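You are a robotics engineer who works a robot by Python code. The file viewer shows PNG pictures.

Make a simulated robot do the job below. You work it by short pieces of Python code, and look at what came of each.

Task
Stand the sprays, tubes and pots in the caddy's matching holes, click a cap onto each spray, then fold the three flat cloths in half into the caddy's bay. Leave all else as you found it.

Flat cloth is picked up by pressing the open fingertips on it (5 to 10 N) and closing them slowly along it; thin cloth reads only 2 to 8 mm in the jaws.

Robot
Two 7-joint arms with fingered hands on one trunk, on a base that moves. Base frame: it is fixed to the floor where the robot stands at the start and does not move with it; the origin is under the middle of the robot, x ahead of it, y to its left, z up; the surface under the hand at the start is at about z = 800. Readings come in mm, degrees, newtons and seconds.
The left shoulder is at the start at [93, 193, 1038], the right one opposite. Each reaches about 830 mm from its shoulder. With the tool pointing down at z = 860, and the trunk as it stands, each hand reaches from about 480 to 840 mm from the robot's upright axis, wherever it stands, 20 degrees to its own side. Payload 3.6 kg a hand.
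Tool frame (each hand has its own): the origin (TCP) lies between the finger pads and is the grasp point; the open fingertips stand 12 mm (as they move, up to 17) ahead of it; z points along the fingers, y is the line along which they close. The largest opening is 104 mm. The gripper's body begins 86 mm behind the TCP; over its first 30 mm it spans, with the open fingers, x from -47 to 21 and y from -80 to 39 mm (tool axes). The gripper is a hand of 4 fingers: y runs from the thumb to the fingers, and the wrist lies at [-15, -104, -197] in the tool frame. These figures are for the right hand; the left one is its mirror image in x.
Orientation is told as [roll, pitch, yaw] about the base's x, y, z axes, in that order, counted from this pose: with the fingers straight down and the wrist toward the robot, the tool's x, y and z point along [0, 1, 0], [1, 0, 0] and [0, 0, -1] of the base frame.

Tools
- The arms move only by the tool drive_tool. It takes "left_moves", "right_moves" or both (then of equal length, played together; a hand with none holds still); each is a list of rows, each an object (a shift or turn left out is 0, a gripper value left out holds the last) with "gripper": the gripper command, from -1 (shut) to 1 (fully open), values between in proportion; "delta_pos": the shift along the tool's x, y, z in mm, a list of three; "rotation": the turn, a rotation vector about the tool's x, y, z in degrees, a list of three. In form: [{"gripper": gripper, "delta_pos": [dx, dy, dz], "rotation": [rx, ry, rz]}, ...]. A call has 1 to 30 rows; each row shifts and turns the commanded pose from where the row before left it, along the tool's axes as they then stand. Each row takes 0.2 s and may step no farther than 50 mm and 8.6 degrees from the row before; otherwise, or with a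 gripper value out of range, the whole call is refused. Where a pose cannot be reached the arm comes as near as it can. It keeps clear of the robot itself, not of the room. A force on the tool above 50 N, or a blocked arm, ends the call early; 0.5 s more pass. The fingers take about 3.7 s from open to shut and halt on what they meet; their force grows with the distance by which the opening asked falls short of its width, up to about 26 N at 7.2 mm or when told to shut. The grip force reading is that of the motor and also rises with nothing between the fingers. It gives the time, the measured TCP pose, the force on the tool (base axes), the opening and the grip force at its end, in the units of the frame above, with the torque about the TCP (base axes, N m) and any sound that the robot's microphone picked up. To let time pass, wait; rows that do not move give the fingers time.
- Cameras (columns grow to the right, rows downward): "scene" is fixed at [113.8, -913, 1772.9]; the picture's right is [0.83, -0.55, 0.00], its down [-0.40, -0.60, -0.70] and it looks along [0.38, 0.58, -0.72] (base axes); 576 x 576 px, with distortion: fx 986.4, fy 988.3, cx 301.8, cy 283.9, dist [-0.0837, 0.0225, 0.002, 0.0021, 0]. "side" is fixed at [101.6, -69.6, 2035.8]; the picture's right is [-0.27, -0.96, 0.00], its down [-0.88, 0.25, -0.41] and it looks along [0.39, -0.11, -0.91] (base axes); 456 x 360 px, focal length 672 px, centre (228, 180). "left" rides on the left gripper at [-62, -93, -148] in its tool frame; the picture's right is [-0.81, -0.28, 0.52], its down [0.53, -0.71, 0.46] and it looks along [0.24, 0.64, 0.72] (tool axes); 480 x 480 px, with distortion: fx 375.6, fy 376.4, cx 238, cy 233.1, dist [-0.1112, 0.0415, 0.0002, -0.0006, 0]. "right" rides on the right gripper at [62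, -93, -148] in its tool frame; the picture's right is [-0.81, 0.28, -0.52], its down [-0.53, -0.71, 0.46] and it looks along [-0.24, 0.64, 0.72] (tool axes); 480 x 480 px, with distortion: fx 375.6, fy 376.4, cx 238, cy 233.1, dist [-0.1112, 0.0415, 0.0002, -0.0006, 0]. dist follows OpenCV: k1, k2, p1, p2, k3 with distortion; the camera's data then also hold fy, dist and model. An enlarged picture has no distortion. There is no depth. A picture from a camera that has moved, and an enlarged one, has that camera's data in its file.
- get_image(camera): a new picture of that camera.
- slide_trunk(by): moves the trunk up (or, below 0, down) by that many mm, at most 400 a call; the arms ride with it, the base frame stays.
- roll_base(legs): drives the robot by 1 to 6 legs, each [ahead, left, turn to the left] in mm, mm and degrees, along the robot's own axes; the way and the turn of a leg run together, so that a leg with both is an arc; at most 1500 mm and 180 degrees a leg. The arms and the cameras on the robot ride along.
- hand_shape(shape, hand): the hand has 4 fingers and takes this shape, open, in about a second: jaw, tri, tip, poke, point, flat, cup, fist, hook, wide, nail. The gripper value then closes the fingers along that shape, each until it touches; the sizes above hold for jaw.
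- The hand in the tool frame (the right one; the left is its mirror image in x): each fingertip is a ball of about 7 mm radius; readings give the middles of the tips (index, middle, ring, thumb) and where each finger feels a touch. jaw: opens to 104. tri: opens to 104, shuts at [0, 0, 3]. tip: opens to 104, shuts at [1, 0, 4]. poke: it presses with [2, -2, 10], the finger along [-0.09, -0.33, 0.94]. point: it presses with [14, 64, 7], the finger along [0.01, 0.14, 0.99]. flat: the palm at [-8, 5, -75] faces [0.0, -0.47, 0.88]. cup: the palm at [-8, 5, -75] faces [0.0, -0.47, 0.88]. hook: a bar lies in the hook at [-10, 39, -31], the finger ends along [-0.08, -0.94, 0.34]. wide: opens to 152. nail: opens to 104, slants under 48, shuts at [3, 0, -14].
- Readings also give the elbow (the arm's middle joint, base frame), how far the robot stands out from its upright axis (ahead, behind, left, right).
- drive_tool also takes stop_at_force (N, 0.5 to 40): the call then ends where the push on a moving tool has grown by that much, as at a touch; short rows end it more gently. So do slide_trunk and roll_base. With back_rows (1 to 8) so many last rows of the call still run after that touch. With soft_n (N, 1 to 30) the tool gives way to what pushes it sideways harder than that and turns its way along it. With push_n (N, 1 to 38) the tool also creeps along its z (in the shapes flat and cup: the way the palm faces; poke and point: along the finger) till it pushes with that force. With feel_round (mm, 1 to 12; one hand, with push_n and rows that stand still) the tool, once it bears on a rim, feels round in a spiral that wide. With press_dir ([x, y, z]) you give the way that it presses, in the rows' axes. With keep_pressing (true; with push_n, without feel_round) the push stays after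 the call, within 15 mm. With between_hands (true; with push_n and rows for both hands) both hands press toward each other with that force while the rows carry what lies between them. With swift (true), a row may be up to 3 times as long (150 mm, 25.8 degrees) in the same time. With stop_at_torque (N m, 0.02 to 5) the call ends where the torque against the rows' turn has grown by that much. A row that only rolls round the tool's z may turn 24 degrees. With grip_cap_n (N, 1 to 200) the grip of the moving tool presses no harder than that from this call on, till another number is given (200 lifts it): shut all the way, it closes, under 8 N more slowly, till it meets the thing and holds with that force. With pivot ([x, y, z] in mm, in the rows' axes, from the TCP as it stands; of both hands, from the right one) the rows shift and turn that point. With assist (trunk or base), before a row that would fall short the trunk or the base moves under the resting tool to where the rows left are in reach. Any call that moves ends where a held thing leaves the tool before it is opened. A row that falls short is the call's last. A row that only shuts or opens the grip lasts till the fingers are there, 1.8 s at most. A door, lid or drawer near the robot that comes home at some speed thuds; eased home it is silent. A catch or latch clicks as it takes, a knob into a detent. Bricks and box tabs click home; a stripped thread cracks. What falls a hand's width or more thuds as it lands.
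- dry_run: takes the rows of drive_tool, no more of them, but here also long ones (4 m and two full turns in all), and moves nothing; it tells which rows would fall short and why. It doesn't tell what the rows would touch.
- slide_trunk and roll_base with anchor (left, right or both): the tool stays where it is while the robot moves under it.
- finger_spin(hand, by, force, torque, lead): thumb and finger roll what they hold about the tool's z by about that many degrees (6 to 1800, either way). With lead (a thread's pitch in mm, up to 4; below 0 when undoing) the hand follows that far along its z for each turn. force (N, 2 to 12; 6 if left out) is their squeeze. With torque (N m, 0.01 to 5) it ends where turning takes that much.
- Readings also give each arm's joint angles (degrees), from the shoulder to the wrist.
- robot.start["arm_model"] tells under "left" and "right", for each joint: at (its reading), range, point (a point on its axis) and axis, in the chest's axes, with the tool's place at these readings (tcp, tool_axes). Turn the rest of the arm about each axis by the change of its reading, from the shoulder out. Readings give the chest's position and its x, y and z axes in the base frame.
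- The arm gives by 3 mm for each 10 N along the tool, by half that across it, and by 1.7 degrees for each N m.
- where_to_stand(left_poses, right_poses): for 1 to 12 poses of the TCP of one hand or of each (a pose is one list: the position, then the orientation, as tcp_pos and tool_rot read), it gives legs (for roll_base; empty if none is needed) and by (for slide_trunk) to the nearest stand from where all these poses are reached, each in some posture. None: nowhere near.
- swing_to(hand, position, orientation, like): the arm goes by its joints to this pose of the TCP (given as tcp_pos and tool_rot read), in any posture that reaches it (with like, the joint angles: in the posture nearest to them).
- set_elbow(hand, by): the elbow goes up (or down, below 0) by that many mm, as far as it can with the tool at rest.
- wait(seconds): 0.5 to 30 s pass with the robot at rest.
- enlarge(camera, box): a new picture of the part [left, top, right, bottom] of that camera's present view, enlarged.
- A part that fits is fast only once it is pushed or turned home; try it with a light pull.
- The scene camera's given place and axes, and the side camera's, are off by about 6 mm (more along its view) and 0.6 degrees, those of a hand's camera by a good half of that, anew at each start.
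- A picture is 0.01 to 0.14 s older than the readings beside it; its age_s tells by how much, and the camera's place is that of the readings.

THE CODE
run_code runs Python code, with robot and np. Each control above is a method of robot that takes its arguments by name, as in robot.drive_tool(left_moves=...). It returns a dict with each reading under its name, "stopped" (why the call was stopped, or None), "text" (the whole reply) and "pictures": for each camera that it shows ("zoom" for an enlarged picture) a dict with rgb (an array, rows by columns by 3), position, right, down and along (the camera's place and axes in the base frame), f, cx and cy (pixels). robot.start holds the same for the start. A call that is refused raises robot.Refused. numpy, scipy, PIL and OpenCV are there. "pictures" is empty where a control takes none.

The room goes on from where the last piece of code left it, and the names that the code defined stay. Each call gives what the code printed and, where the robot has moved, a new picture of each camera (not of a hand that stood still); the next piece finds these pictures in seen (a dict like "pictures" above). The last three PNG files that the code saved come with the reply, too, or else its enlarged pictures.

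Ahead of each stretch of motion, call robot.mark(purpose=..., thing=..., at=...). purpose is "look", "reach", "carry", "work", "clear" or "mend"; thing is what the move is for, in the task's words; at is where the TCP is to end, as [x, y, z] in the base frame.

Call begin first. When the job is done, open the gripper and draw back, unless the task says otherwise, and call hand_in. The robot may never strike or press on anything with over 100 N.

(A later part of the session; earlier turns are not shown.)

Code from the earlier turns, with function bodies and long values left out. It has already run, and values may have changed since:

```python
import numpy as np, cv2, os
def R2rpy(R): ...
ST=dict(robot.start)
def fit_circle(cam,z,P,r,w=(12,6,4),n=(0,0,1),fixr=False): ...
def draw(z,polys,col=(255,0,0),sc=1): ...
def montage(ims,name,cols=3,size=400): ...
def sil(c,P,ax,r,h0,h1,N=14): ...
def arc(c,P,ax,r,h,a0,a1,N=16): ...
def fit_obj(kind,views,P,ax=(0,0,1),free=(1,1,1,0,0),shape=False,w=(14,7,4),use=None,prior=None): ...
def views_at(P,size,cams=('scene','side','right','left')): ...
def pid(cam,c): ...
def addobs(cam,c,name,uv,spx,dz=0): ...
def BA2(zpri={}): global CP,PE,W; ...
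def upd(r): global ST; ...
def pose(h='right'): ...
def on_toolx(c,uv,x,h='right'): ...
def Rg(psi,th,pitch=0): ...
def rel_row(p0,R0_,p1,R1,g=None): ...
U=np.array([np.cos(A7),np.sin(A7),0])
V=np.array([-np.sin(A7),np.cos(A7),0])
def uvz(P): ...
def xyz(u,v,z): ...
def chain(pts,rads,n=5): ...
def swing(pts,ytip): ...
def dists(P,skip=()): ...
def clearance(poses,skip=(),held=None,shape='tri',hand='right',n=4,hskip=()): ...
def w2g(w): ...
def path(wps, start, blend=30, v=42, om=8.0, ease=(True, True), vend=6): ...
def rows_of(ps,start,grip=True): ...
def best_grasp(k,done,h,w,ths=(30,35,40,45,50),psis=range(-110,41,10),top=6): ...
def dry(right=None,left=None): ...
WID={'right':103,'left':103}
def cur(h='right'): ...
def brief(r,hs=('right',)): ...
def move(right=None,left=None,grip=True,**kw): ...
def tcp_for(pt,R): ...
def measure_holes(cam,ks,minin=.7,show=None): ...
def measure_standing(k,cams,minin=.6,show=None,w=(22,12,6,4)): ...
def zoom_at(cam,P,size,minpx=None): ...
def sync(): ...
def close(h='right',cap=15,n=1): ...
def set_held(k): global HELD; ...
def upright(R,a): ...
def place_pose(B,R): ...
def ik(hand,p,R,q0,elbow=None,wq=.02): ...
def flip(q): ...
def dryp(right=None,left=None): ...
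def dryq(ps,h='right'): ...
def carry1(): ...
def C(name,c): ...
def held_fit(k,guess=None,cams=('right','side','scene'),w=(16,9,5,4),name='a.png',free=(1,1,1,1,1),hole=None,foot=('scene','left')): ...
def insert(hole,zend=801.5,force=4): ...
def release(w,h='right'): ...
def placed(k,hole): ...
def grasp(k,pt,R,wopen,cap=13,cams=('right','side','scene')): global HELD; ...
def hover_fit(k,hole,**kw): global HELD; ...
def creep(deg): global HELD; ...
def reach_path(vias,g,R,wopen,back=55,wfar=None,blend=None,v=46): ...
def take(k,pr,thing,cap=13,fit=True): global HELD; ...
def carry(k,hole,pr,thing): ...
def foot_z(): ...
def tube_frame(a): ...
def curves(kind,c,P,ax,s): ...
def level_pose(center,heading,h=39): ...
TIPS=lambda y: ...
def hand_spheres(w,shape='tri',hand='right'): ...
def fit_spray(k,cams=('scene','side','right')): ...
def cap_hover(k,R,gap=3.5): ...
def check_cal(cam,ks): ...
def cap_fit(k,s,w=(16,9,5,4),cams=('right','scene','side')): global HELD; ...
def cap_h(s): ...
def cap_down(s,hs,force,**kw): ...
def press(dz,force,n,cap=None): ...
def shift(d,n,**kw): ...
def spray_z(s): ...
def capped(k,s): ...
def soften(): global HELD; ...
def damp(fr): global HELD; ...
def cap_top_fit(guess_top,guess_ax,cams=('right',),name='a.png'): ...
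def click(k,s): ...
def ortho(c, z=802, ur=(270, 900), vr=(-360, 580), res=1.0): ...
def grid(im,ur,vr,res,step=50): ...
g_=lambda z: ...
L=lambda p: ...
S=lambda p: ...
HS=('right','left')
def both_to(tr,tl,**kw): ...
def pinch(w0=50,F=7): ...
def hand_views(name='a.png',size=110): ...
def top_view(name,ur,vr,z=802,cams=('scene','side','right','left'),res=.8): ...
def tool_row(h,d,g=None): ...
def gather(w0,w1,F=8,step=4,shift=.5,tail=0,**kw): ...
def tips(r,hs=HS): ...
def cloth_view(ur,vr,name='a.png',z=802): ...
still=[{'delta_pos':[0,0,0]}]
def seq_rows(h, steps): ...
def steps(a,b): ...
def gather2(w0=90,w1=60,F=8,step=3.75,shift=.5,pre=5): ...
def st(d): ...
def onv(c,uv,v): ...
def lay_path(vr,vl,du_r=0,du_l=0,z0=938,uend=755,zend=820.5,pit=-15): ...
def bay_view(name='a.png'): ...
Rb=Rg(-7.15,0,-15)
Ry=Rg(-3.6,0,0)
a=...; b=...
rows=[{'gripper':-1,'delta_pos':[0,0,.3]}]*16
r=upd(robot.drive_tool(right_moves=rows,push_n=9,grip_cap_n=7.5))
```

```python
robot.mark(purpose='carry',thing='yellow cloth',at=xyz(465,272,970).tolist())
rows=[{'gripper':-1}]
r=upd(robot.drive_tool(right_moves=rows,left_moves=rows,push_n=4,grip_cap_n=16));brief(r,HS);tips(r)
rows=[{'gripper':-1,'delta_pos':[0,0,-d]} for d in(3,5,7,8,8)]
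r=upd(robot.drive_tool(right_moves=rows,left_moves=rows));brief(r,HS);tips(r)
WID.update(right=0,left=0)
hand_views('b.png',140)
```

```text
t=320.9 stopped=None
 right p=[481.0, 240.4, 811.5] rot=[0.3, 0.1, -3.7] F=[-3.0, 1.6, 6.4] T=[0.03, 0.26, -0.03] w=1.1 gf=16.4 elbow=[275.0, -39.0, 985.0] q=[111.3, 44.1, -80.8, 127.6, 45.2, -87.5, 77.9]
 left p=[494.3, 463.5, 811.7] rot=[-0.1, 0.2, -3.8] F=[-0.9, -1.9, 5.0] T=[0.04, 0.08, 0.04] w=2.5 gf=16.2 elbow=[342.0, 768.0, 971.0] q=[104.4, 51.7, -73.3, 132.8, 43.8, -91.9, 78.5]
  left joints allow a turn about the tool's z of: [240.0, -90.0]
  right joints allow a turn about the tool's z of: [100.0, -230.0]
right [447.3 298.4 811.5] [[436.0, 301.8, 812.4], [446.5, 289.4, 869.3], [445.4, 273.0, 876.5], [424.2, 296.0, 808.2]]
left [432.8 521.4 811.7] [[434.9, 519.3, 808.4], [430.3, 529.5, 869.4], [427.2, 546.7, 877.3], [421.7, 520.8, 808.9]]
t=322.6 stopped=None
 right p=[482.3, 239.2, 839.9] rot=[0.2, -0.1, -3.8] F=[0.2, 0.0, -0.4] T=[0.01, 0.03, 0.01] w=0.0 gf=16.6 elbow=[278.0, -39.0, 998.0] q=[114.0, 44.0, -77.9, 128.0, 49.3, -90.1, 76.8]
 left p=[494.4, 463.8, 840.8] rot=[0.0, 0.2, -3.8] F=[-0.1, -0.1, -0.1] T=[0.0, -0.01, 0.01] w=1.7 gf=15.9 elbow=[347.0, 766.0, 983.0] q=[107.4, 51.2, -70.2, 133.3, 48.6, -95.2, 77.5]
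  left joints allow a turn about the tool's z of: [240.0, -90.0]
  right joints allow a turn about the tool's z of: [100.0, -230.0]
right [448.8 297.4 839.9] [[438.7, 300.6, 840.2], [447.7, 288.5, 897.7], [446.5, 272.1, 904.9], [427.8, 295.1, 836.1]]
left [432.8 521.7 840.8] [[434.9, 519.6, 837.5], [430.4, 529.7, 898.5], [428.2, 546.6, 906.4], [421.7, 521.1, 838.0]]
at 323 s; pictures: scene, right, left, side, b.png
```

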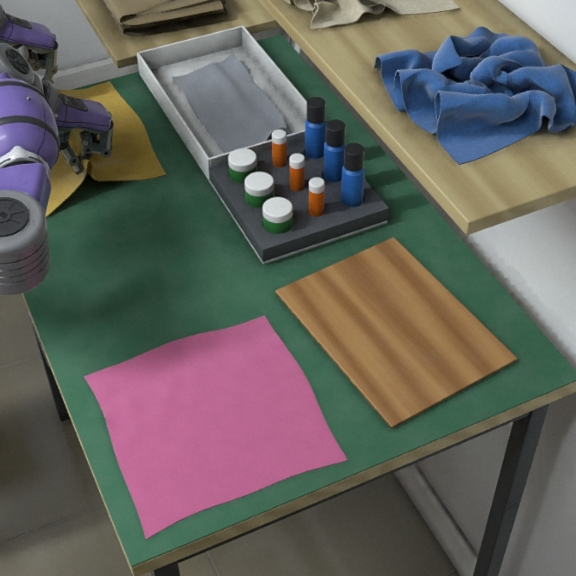

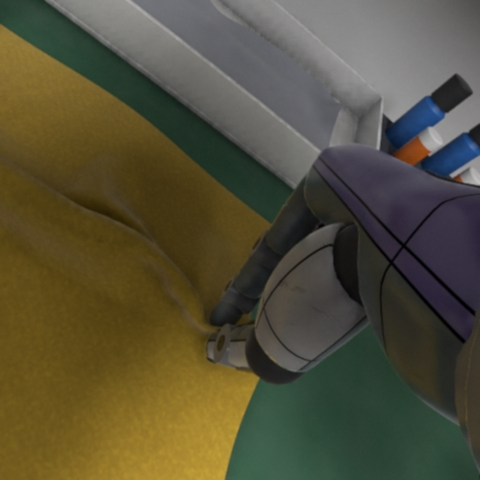

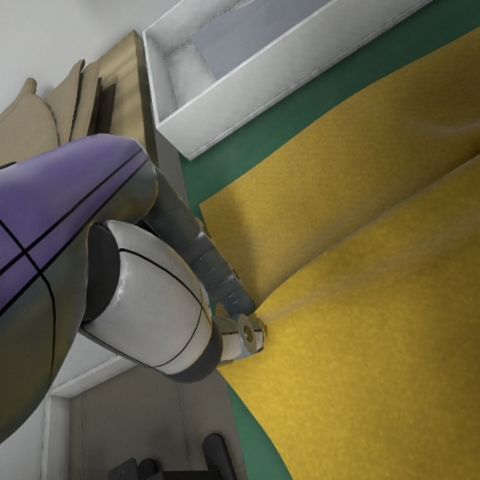

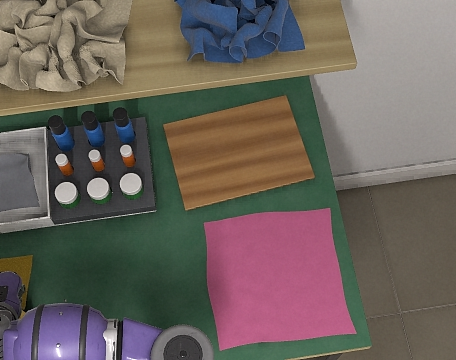

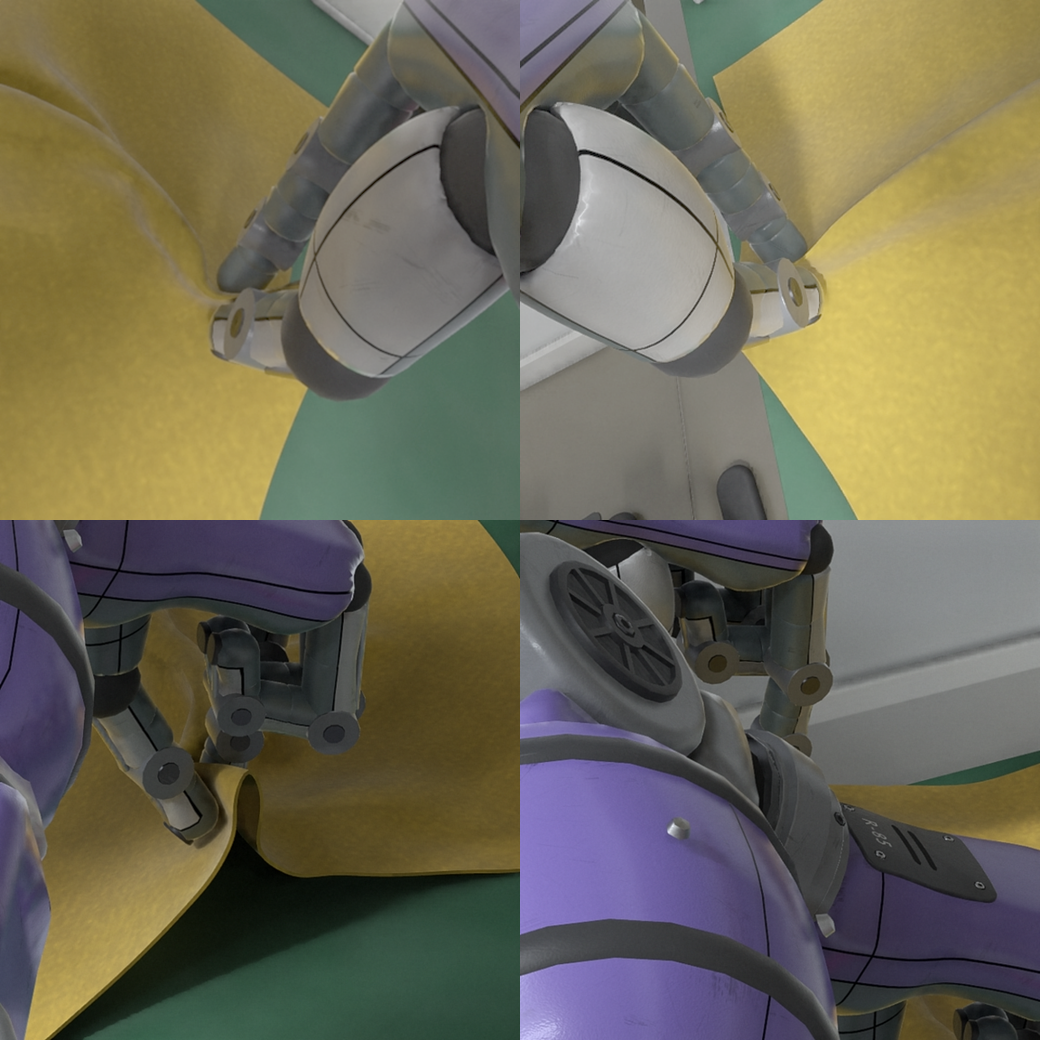

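```python
def sweep(vr,vl,dr,dl,u0,ztop,uend,zend,pit=-15,vs=None):
    W=[(u0+8,ztop+6,pit*.2,.7),(570,ztop-8,pit*.8,1),(680,ztop-58,pit,1),(uend-22,zend+26,pit,1),(uend,zend,pit,1)]
    out=[]
    for h,v,d in(('right',vr,dr),('left',vl,dl)):
        p0=uvz(pose(h)[0]);y0=R2rpy(pose(h)[1])[2]
        out.append([(xyz(u+d,p0[1]+(v-p0[1])*f,z),Rg(y0+(-7.15-y0)*f,0,p),0) for u,z,p,f in W])
    return both_to(*out,blend=[30,45,30,12],v=21,vend=4)
a,b=sweep(269.8,495.2,7.5,4.5,438,962,750,836)
print(len(a),dryp(a,b))
print([round(float(np.linalg.norm(p[0]-q[0])),1) for p,q in zip(a,b)])
print(clearance([(p,R,4) for p,R,_ in a],shape='tri',hand='right',n=5),clearance([(p,R,4) for p,R,_ in b],shape='tri',hand='left',n=5))
print([uvz(p[0]).round().tolist() for p in a])
```

```text
every row is in reach
25 True
[224.9, 224.9, 224.9, 224.9, 224.9, 225.0, 225.2, 225.3, 225.3, 225.3, 225.4, 225.4, 225.4, 225.4, 225.4, 225.4, 225.4, 225.4, 225.4, 225.4, 225.4, 225.4, 225.4, 225.4, 225.4]
[(13, 'bayF', 'middle'), (23, 'table', 'thumb'), (25, 'bayR', 'ring'), (27, 'CA', 'palm'), (31, 'SA', 'ring')] [(16, 'bayF', 'middle'), (23, 'table', 'thumb'), (25, 'bayL', 'ring'), (66, 'side', 'ring'), (67, 'bayN', 'thumb')]
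[[449.0, 296.0, 848.0], [450.0, 294.0, 863.0], [450.0, 291.0, 883.0], [451.0, 288.0, 903.0], [452.0, 285.0, 923.0], [453.0, 282.0, 943.0], [461.0, 279.0, 960.0], [480.0, 276.0, 965.0], [500.0, 275.0, 963.0], [520.0, 274.0, 960.0], [540.0, 272.0, 958.0], [560.0, 271.0, 955.0], [580.0, 270.0, 950.0], [599.0, 270.0, 943.0], [618.0, 270.0, 936.0], [636.0, 270.0, 927.0], [654.0, 270.0, 919.0], [672.0, 270.0, 910.0], [690.0, 270.0, 900.0], [706.0, 270.0, 888.0], [721.0, 270.0, 875.0], [736.0, 270.0, 861.0], [746.0, 270.0, 849.0], [753.0, 270.0, 841.0], [758.0, 270.0, 836.0]]
at 323 s; pictures: scene, side
```

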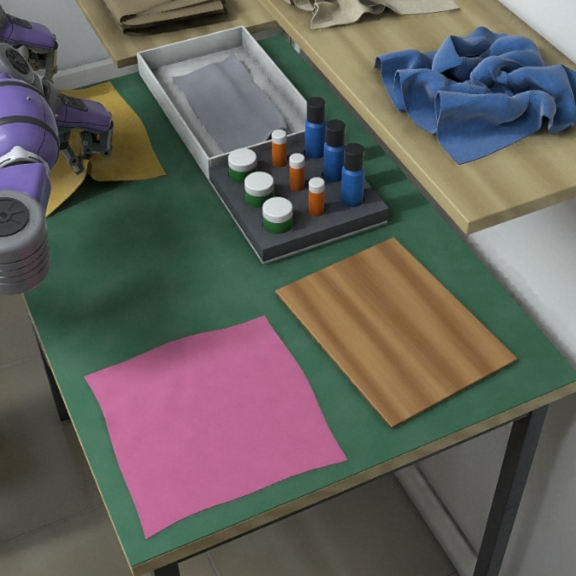

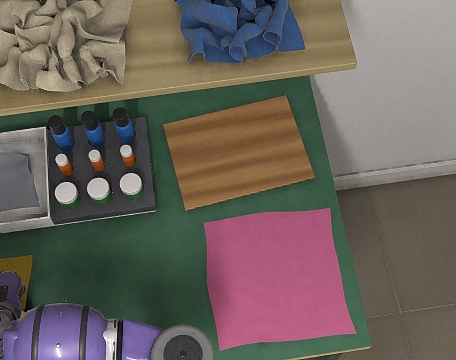

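```python
robot.mark(purpose='carry',thing='yellow cloth',at=a[-1][0].tolist())
r=move(a,b,grip=False);tips(r)
bay_view()
```

```text
t=328.1 stopped=None
 right p=[784.9, 173.4, 835.7] rot=[0.2, -14.9, -7.2] F=[0.0, -0.1, -0.1] T=[0.01, 0.02, 0.02] w=0.0 gf=15.9 elbow=[358.0, 86.0, 997.0] q=[116.2, 16.6, -76.8, 48.9, 43.8, -49.1, 43.1]
 left p=[810.4, 397.2, 835.3] rot=[-0.1, -14.9, -7.1] F=[-0.4, -0.2, 0.4] T=[0.01, 0.01, 0.03] w=1.4 gf=16.2 elbow=[420.0, 589.0, 987.0] q=[113.9, 16.0, -71.2, 50.1, 39.6, -51.4, 41.9]
  left joints allow a turn about the tool's z of: [30.0, -40.0]
  right joints allow a turn about the tool's z of: [40.0, -30.0]
right [757.2 269.7 835.7] [[747.6, 273.6, 833.5], [740.9, 261.0, 891.1], [737.0, 244.6, 897.6], [738.5, 267.7, 827.9]]
left [754.7 495.  835.3] [[757.4, 492.8, 832.6], [737.7, 503.2, 890.5], [734.5, 520.2, 897.8], [744.7, 495.0, 829.7]]
at 328 s; pictures: scene, right, left, side, a.png
```

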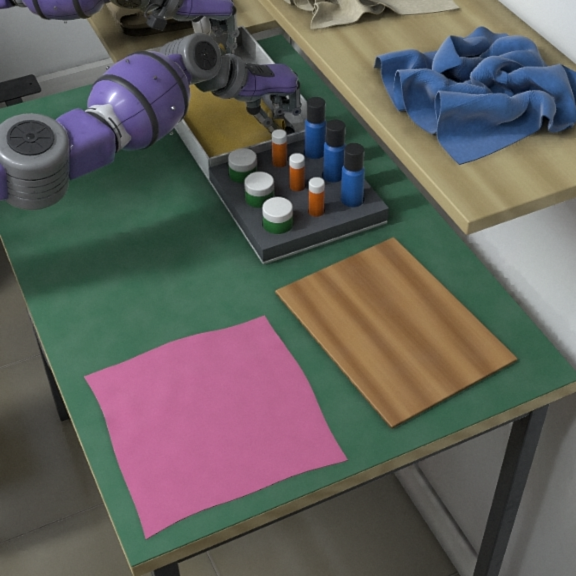

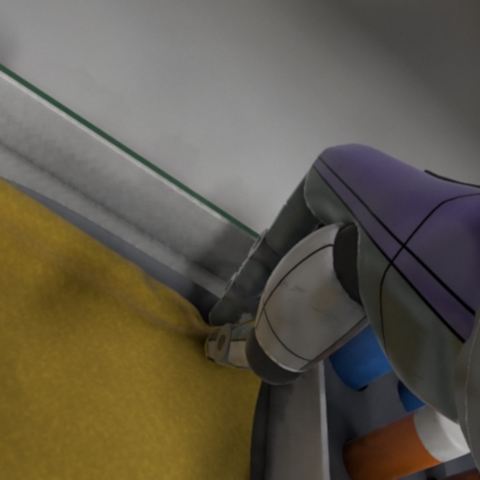

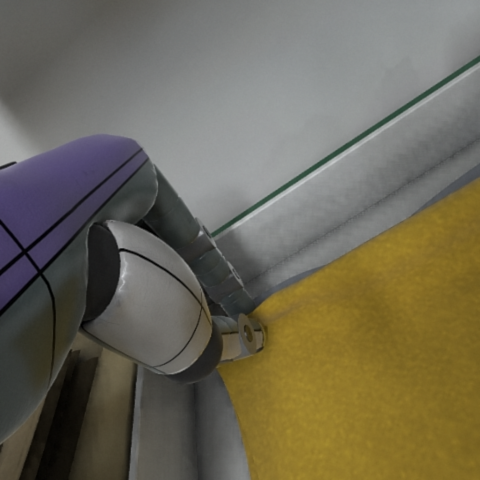

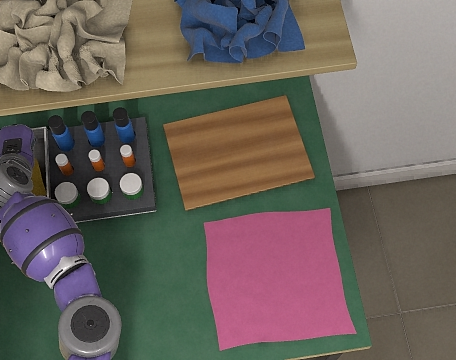

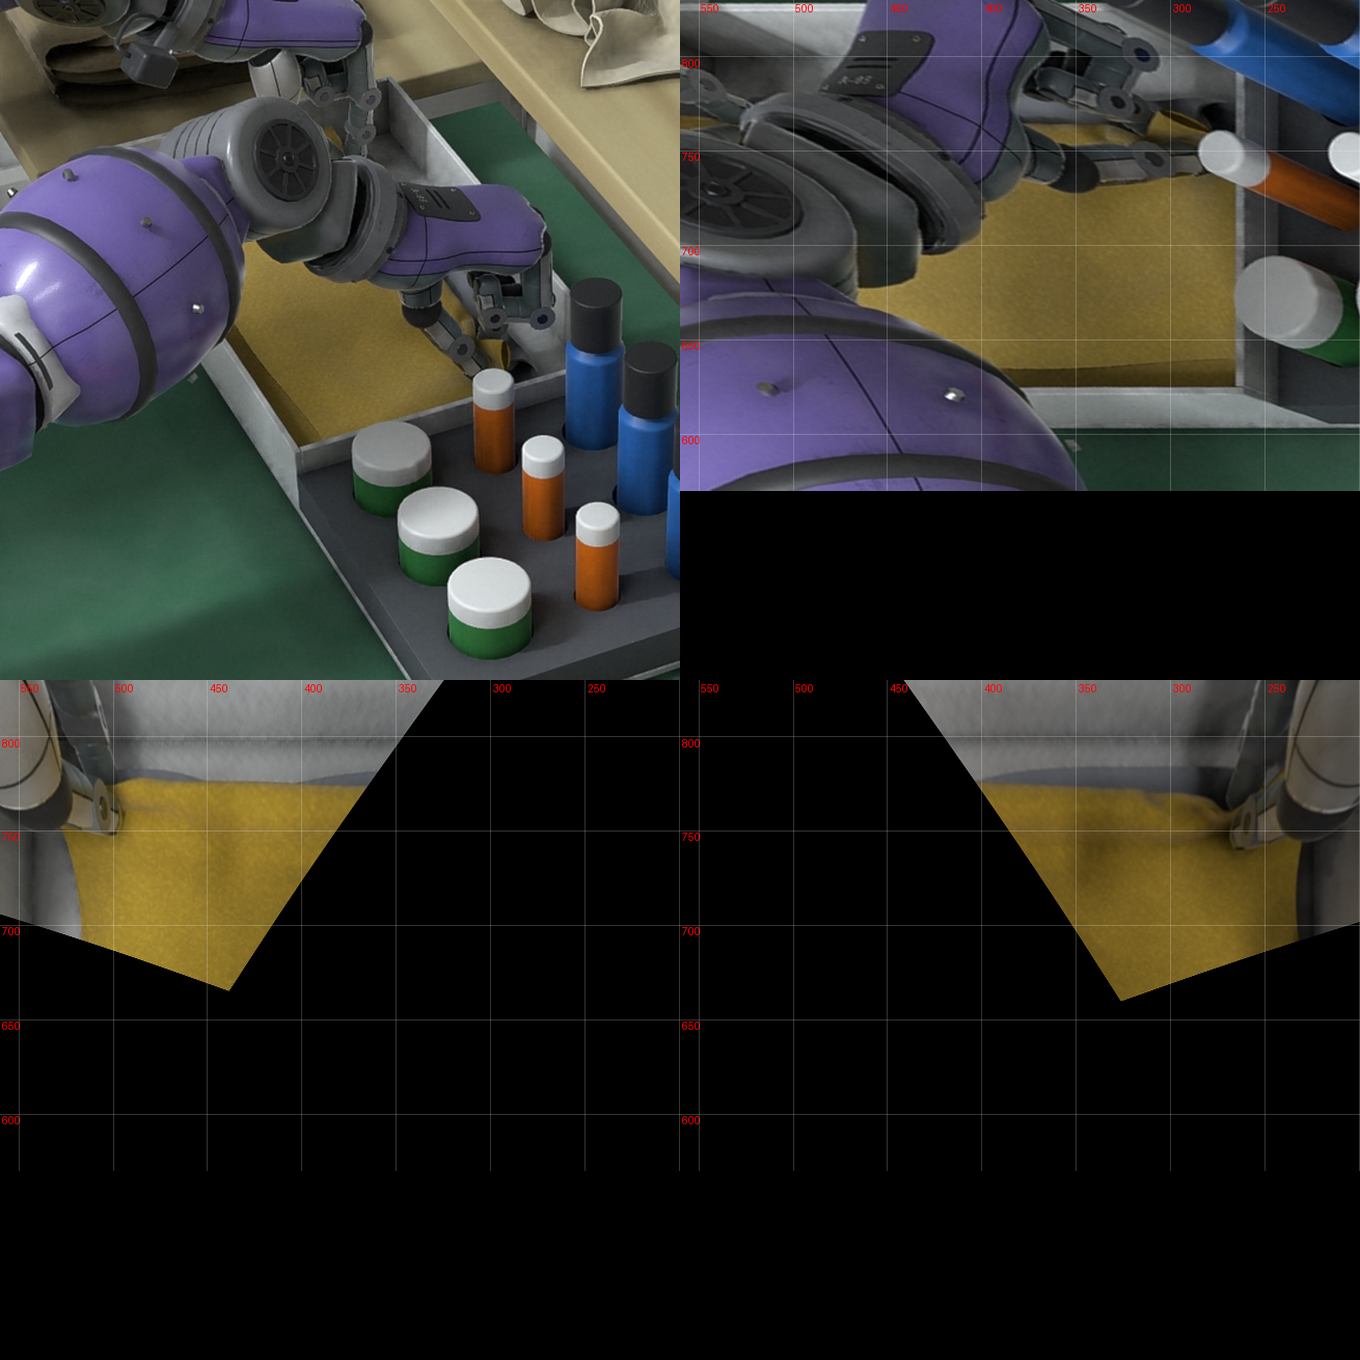

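```python
robot.mark(purpose='carry',thing='yellow cloth',at=xyz(766,270,836).tolist())
r=upd(robot.drive_tool(right_moves=[tool_row('right',U*3+V*.7)]*3,left_moves=[tool_row('left',U*2.3+V*.7)]*3));brief(r,HS)
robot.mark(purpose='clear',thing='yellow cloth',at=xyz(740,272,900).tolist())
r=upd(robot.drive_tool(**{h+'_moves':[tool_row(h,[0,0,1],w2g(22)),tool_row(h,[0,0,1]),tool_row(h,[0,0,1]),tool_row(h,U*1+[0,0,2])] for h in HS},grip_cap_n=200));brief(r,HS)
WID.update(right=22,left=22)
a,b=both_to([(xyz(768,272,868),Rb,26),(xyz(740,274,900),Rb,34)],[(xyz(763,497,868),Rb,26),(xyz(738,494,900),Rb,34)],blend=15,v=18,vend=8)
r=move(a,b);tips(r)
bay_view()
```

```text
t=329.0 stopped=None
 right p=[794.3, 174.5, 835.4] rot=[0.2, -14.9, -7.3] F=[-0.2, -0.2, 0.0] T=[0.0, -0.01, 0.02] w=0.0 gf=16.5 elbow=[363.0, 101.0, 1000.0] q=[116.7, 13.7, -76.3, 43.0, 45.2, -47.2, 40.1]
 left p=[817.3, 398.7, 834.8] rot=[-0.1, -14.9, -7.0] F=[-0.3, -0.3, 0.4] T=[0.03, 0.0, 0.04] w=1.4 gf=16.0 elbow=[420.0, 581.0, 990.0] q=[114.3, 14.5, -70.9, 46.3, 40.6, -49.8, 39.7]
  left joints allow a turn about the tool's z of: [30.0, -40.0]
  right joints allow a turn about the tool's z of: [30.0, -20.0]
t=330.3 stopped=None
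 right p=[795.2, 174.4, 840.5] rot=[0.2, -15.0, -7.2] F=[-0.2, -0.4, -0.3] T=[0.03, -0.04, 0.02] w=24.1 gf=0.0 elbow=[363.0, 102.0, 1002.0] q=[117.1, 13.5, -76.0, 42.7, 45.5, -47.4, 39.6]
 left p=[818.5, 398.1, 840.5] rot=[-0.1, -14.9, -7.0] F=[-0.1, -0.2, 0.1] T=[0.0, 0.0, 0.02] w=23.8 gf=0.1 elbow=[421.0, 579.0, 993.0] q=[114.8, 14.2, -70.6, 45.7, 40.9, -50.2, 39.2]
  left joints allow a turn about the tool's z of: [30.0, -40.0]
  right joints allow a turn about the tool's z of: [30.0, -20.0]
t=331.8 stopped=None
 right p=[768.2, 179.9, 899.8] rot=[-0.4, -14.9, -7.1] F=[0.2, 0.0, 0.1] T=[0.01, 0.05, 0.01] w=34.2 gf=0.1 elbow=[354.0, 68.0, 1028.0] q=[121.9, 20.1, -76.8, 58.2, 46.2, -57.9, 44.7]
 left p=[794.3, 398.6, 900.3] rot=[0.0, -15.0, -7.0] F=[-0.2, -0.1, 0.2] T=[0.02, 0.0, 0.01] w=33.3 gf=0.0 elbow=[421.0, 609.0, 1016.0] q=[119.2, 19.8, -71.0, 59.0, 42.7, -59.9, 43.0]
  left joints allow a turn about the tool's z of: [50.0, -50.0]
  right joints allow a turn about the tool's z of: [50.0, -50.0]
right [739.8 274.1 899.8] [[764.4, 274.1, 901.8], [726.0, 265.6, 944.1], [718.8, 249.6, 951.7], [716.4, 274.3, 890.0]]
left [738.5 494.4 900.3] [[763.1, 494.0, 902.7], [724.4, 503.3, 944.9], [716.7, 519.4, 952.5], [715.7, 494.3, 891.5]]
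at 332 s; pictures: scene, right, left, side, a.png
```

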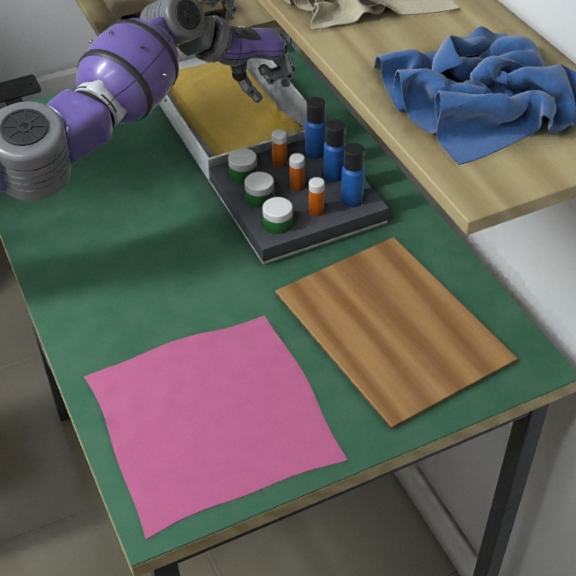

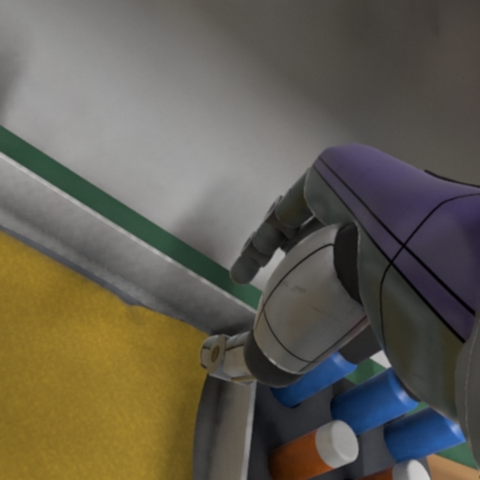

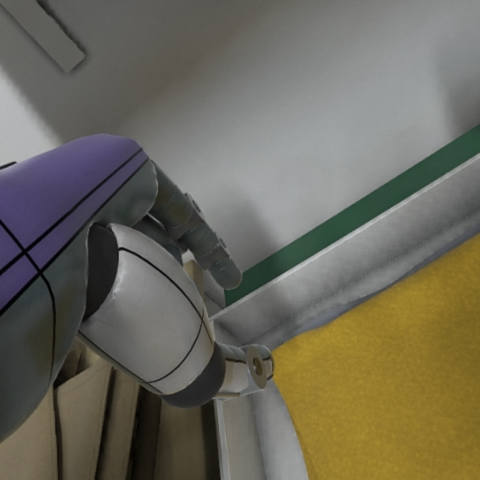

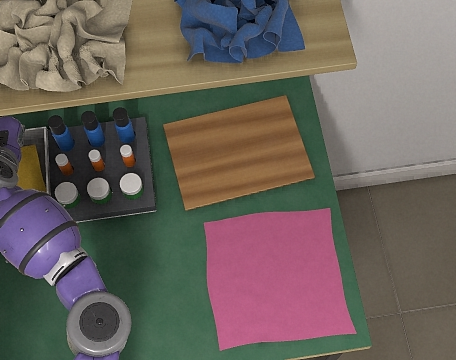

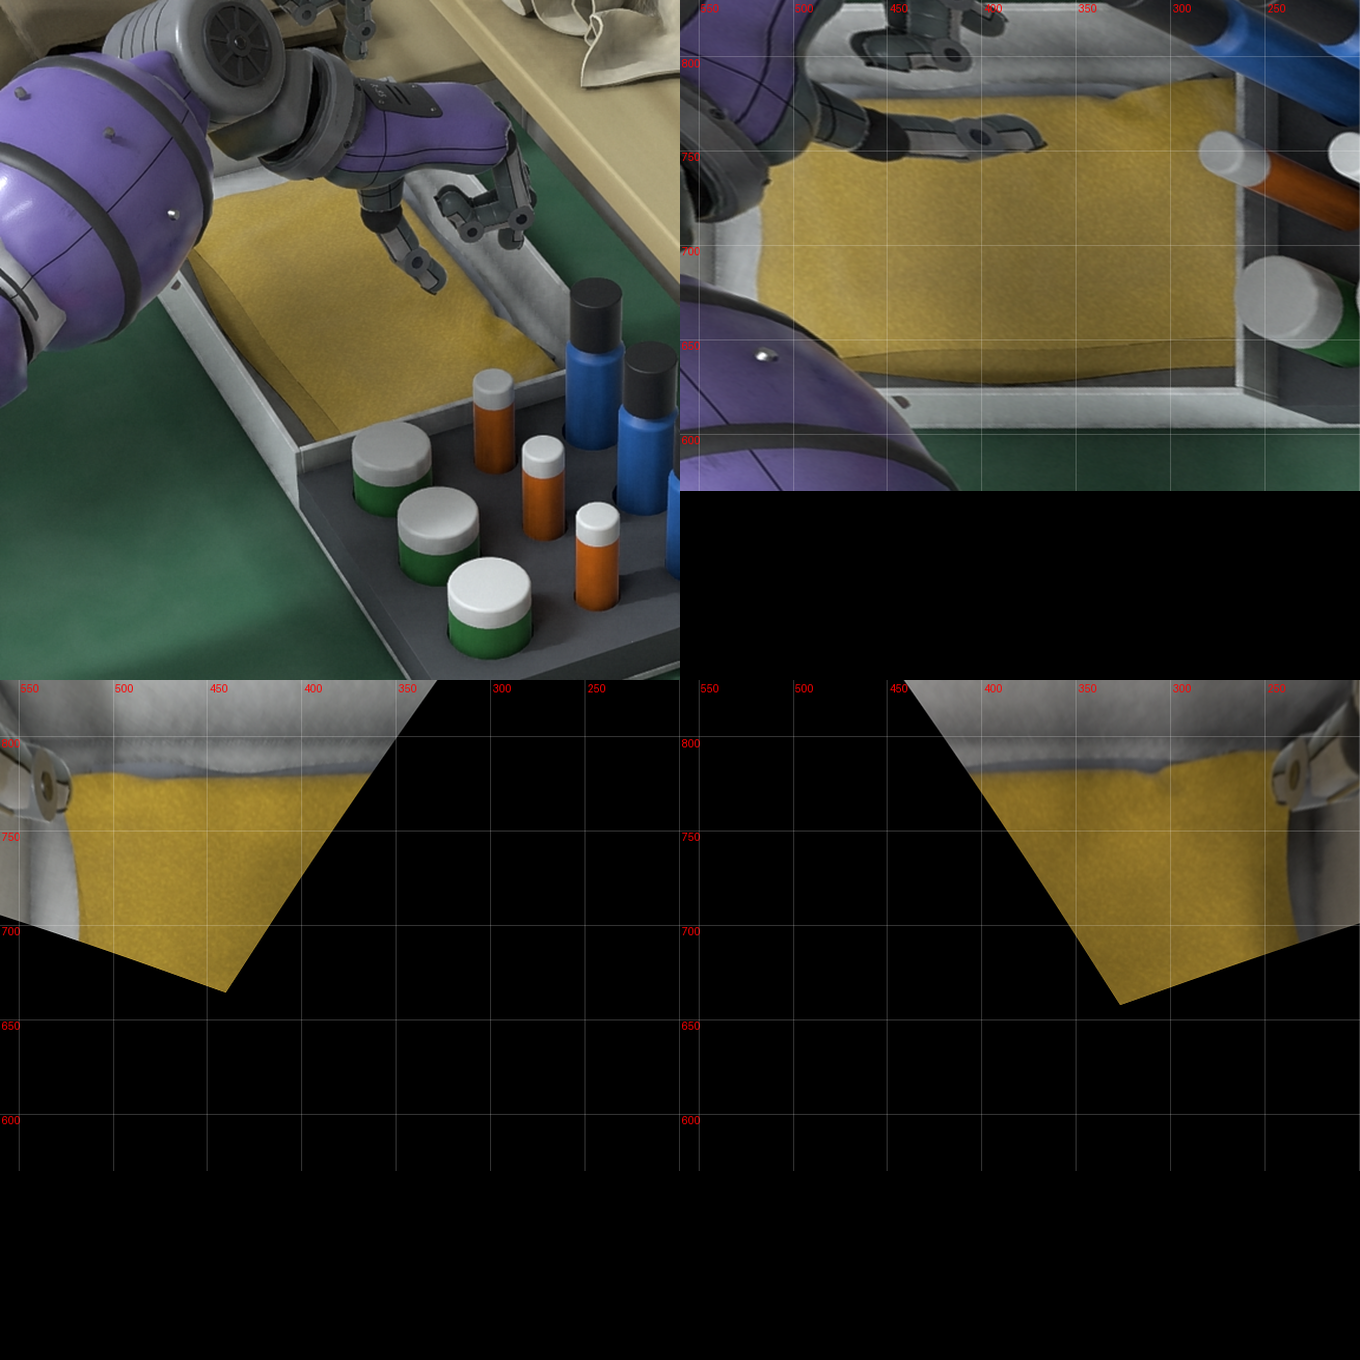

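```python
ur,vr=(290,590),(-340,-40)
ims=[]
for n in('scene','side'):
    zc=zoom_at(n,xyz(440,-190,802),400);o=ortho(C(n,zc),802,ur,vr,.5);ims.append(grid(o,ur,vr,.5))
    o=o.astype(int);m=(o[...,0]-o[...,1])>25
    for v in(-80,-90,-100,-190,-275,-283,-295):
        col=np.where(m[:,int((vr[1]-v)/.5)])[0];print(n,v,ur[1]-col.min()*.5,ur[1]-col.max()*.5,ur[1]-(col.min()+col.max())*.25)
    row=np.where(m[int((ur[1]-441)/.5)])[0];print(' sides',vr[1]-row.min()*.5,vr[1]-row.max()*.5)
montage(ims,'a.png',2,650)
```

```text
scene -80 569.0 321.0 445.0
scene -90 569.0 322.0 445.5
scene -100 569.0 323.0 446.0
scene -190 572.5 318.5 445.5
scene -275 563.0 316.5 439.75
scene -283 562.5 316.0 439.25
scene -295 562.5 315.0 438.75
 sides -59.5 -314.0
side -80 569.0 321.0 445.0
side -90 569.0 322.0 445.5
side -100 569.0 323.0 446.0
side -190 572.5 318.5 445.5
side -275 563.0 316.0 439.5
side -283 562.5 316.0 439.25
side -295 562.5 315.0 438.75
 sides -60.0 -314.0
at 332 s; pictures: a.png
```

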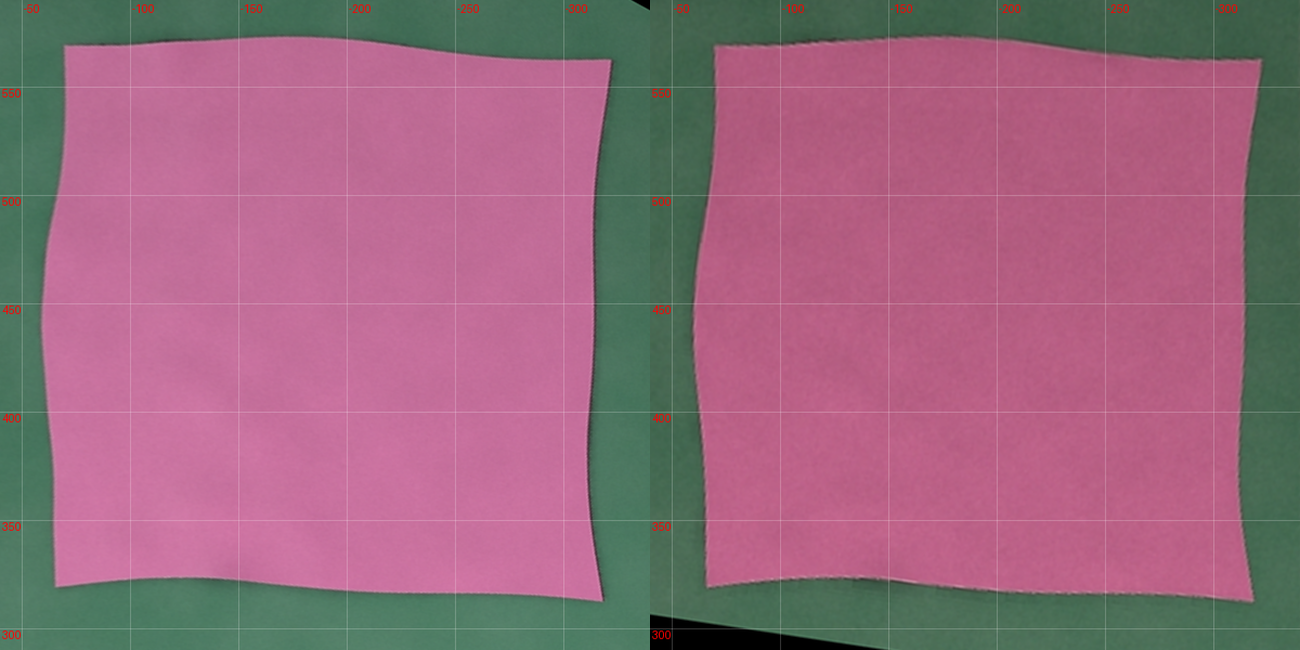

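```python
bv=uvz(np.r_[ST['robot x, y, heading'][:2],0])[1];dv=-187-bv
Rk=Rg(-8.8,0,0)
a,b=both_to([(xyz(660,280,908),Rg(-7.5,0,-12),38),(xyz(443,-285-dv,862),Rk,38)],[(xyz(660,490,908),Rg(-7.5,0,-12),38),(xyz(449,-89-dv,862),Rk,38)],blend=[40],v=38,vend=7)
print(len(a),dryp(a,b),dv)
print(clearance(a,shape='tri',hand='right',n=3),clearance(b,shape='tri',hand='left',n=3))
robot.mark(purpose='reach',thing='pink cloth',at=xyz(441,-285,818).tolist())
r=move(a,b)
r=upd(robot.roll_base(legs=[[0,float(dv),0]]));brief(r,HS);tips(r)
print(r['robot x, y, heading'])
bay_view()
```

```text
every row is in reach
11 True -572.329897113312
[(35, 'bayN', 'middle'), (49, 'CA', 'ring'), (50, 'table', 'middle')] [(34, 'bayN', 'middle'), (50, 'table', 'middle'), (56, 'shelf', 'wrist')]
t=334.5 stopped=None
 right p=[475.4, 229.4, 862.4] rot=[0.1, -0.1, -8.6] F=[0.0, 0.1, 0.5] T=[-0.02, 0.04, 0.0] w=38.4 gf=0.1 elbow=[278.0, -40.0, 1007.0] q=[115.6, 44.1, -75.3, 129.5, 52.0, -95.8, 80.4]
 left p=[505.7, 425.5, 861.7] rot=[0.0, 0.0, -9.1] F=[0.3, -0.3, 0.3] T=[0.04, 0.05, 0.01] w=37.8 gf=0.1 elbow=[371.0, 736.0, 991.0] q=[110.8, 44.5, -69.9, 128.4, 51.1, -95.2, 73.5]
  left joints allow a turn about the tool's z of: [230.0, -100.0]
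  right joints allow a turn about the tool's z of: [120.0, -240.0]
t=339.9 stopped=None
 right p=[403.8, -341.6, 862.4] rot=[0.1, -0.1, -8.6] F=[-0.1, -0.5, -0.3] T=[0.04, -0.01, 0.03] w=38.4 gf=0.1 elbow=[206.0, -610.0, 1008.0] q=[115.6, 44.1, -75.3, 129.3, 52.1, -95.7, 80.3]
 left p=[433.8, -145.7, 862.0] rot=[0.1, 0.1, -9.2] F=[-0.2, -0.1, 0.2] T=[0.01, -0.01, -0.01] w=37.8 gf=0.0 elbow=[299.0, 165.0, 991.0] q=[110.9, 44.4, -69.9, 128.4, 51.1, -95.3, 73.5]
right [ 443.2 -288.7  862.4] [[469.6, -289.0, 857.9], [440.9, -297.5, 908.7], [435.5, -313.5, 917.7], [416.1, -288.2, 859.6]]
left [448.6 -90.6 862. ] [[474.3, -91.2, 858.3], [446.9, -81.6, 908.7], [442.1, -65.3, 918.2], [421.8, -89.2, 858.7]]
[-74.3, -178.1, -7.3]
at 340 s; pictures: scene, right, left, side, a.png
```

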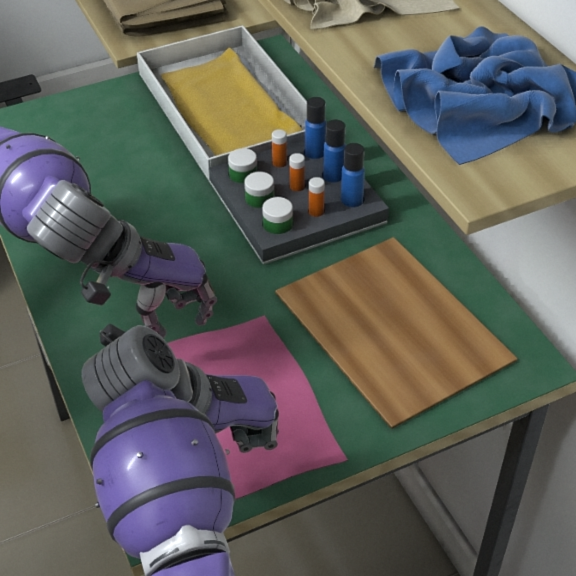

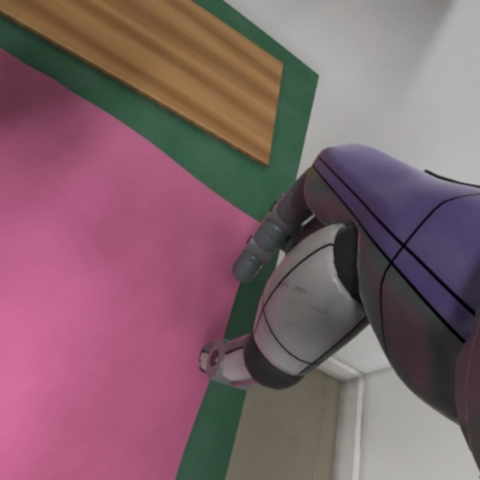

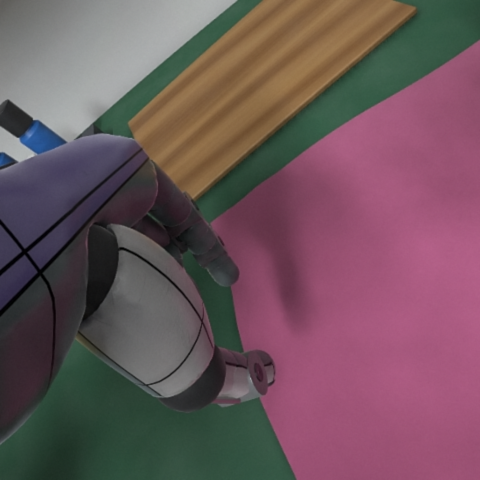

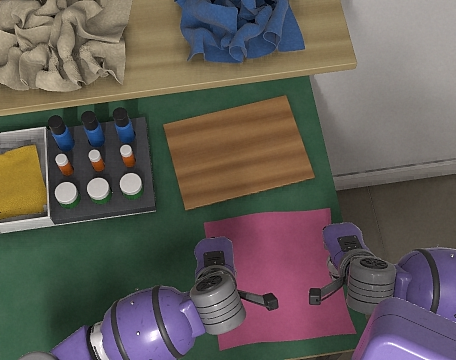

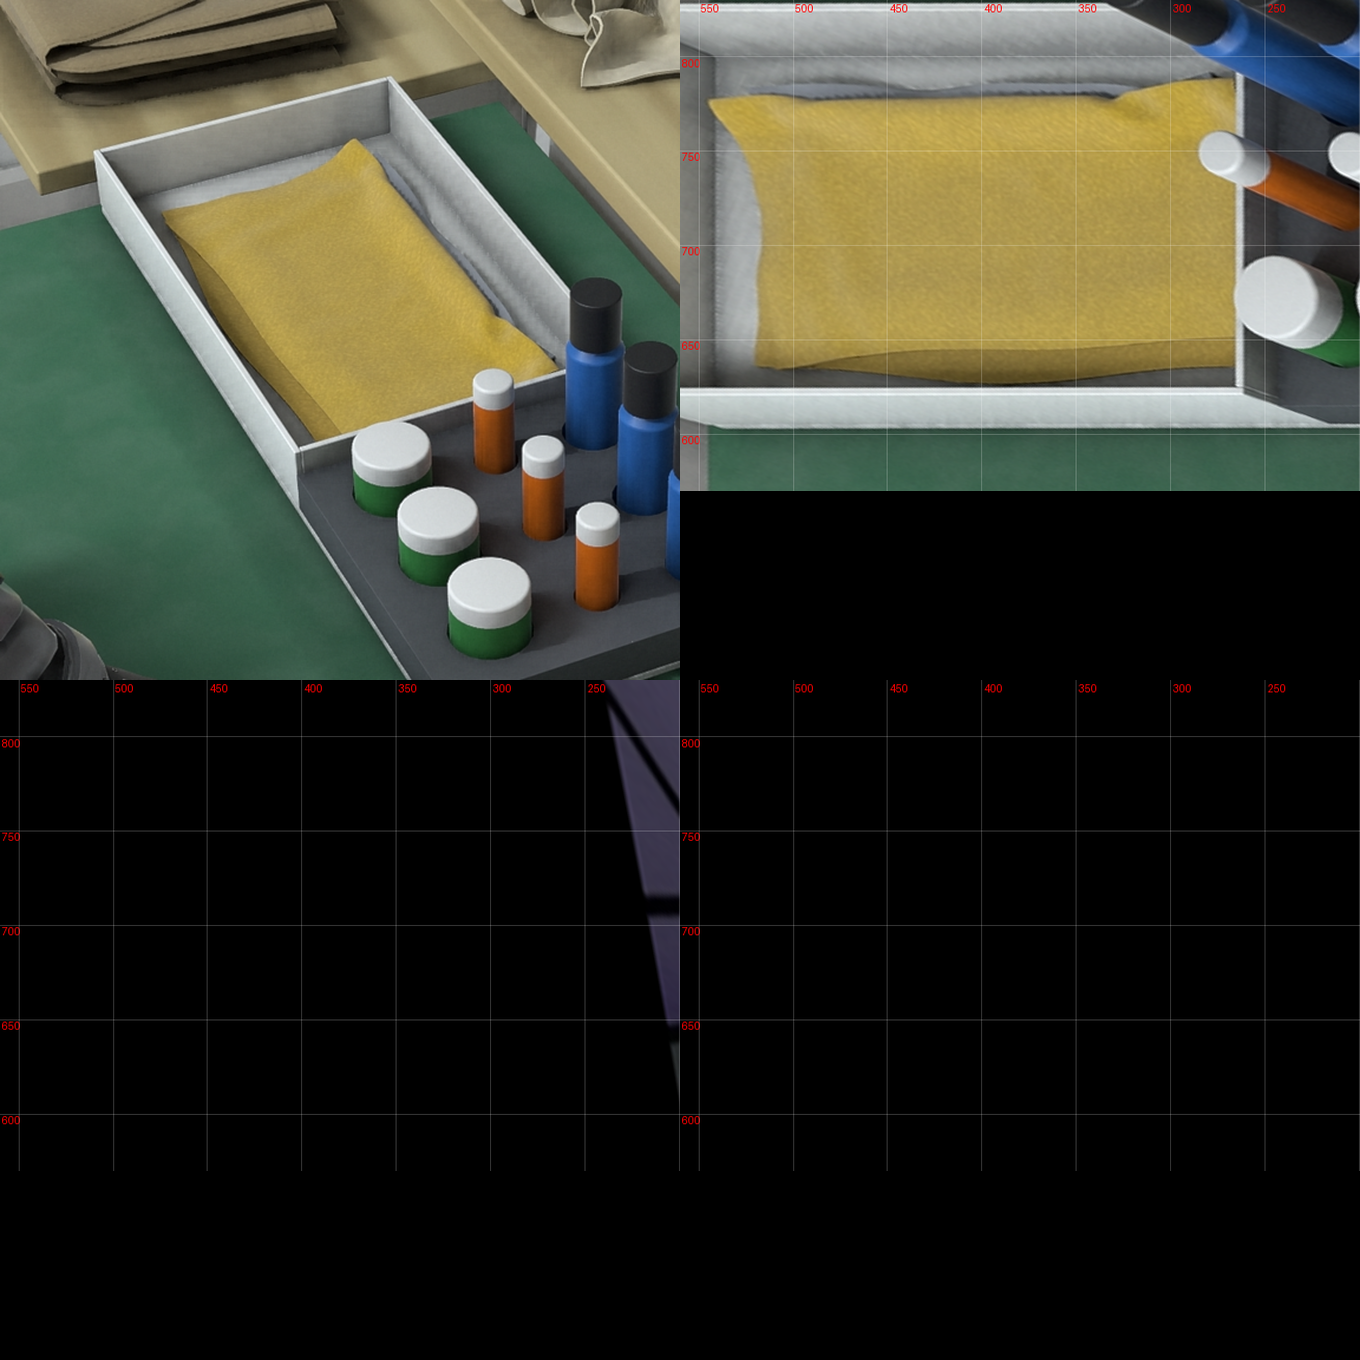

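```python
a,b=both_to([(xyz(442,-285,815.5),Rk,46)],[(xyz(448.3,-89,815.5),Rk,46)],v=16,vend=3)
robot.mark(purpose='reach',thing='pink cloth',at=a[-1][0].tolist())
r=move(a,b);tips(r)
robot.mark(purpose='work',thing='pink cloth',at=xyz(441,-285,811).tolist())
rows=[{'delta_pos':[0,0,1.5]}]+still*6+[{'gripper':-1,'delta_pos':[0,0,.4]}]*8
r=upd(robot.drive_tool(right_moves=rows,left_moves=rows,push_n=9,grip_cap_n=7.5));brief(r,HS);tips(r)
cloth_view((290,590),(-340,-40))
hand_views('b.png',120)
```

```text
t=341.4 stopped=None
 right p=[403.0, -337.5, 815.5] rot=[0.1, 0.0, -8.6] F=[-0.3, 0.1, 0.1] T=[-0.03, -0.02, -0.02] w=45.6 gf=0.0 elbow=[202.0, -608.0, 981.0] q=[109.8, 43.9, -78.9, 129.2, 44.2, -92.7, 81.8]
 left p=[433.9, -143.9, 815.6] rot=[0.0, 0.1, -8.7] F=[0.0, -0.1, 0.5] T=[0.02, 0.04, 0.01] w=45.1 gf=0.1 elbow=[291.0, 169.0, 965.9] q=[105.0, 45.1, -73.0, 128.2, 43.7, -91.6, 74.6]
  left joints allow a turn about the tool's z of: [230.0, -100.0]
  right joints allow a turn about the tool's z of: [90.0, -240.0]
right [ 441.9 -284.7  815.5] [[471.8, -285.7, 811.3], [439.6, -293.5, 861.8], [434.2, -309.5, 870.9], [411.1, -284.3, 812.7]]
left [448.4 -88.8 815.6] [[479.0, -90.0, 811.3], [446.7, -79.7, 862.3], [441.7, -63.5, 871.7], [417.7, -87.5, 813.0]]
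t=346.5 stopped=None
 right p=[400.6, -335.9, 812.1] rot=[0.2, 0.3, -8.5] F=[-6.6, 0.9, 10.0] T=[0.04, 0.28, 0.0] w=0.0 gf=7.8 elbow=[202.0, -608.0, 978.0] q=[109.1, 43.7, -78.8, 129.0, 43.9, -92.5, 81.7]
 left p=[432.3, -144.2, 810.7] rot=[-0.1, 0.1, -8.8] F=[-2.9, -1.1, 10.6] T=[0.03, 0.13, 0.03] w=10.4 gf=7.7 elbow=[289.0, 169.0, 962.0] q=[104.1, 45.2, -73.2, 128.1, 42.8, -90.9, 74.6]
  left joints allow a turn about the tool's z of: [230.0, -100.0]
  right joints allow a turn about the tool's z of: [90.0, -240.0]
right [ 439.3 -283.4  812.1] [[432.9, -280.2, 812.7], [436.8, -292.7, 870.9], [434.9, -309.0, 877.0], [421.4, -284.2, 809.5]]
left [446.9 -89.3 810.7] [[448.6, -92.5, 808.7], [445.9, -81.0, 869.9], [442.6, -63.9, 876.3], [432.7, -89.3, 808.5]]
at 347 s; pictures: scene, right, left, side, a.png, b.png
```

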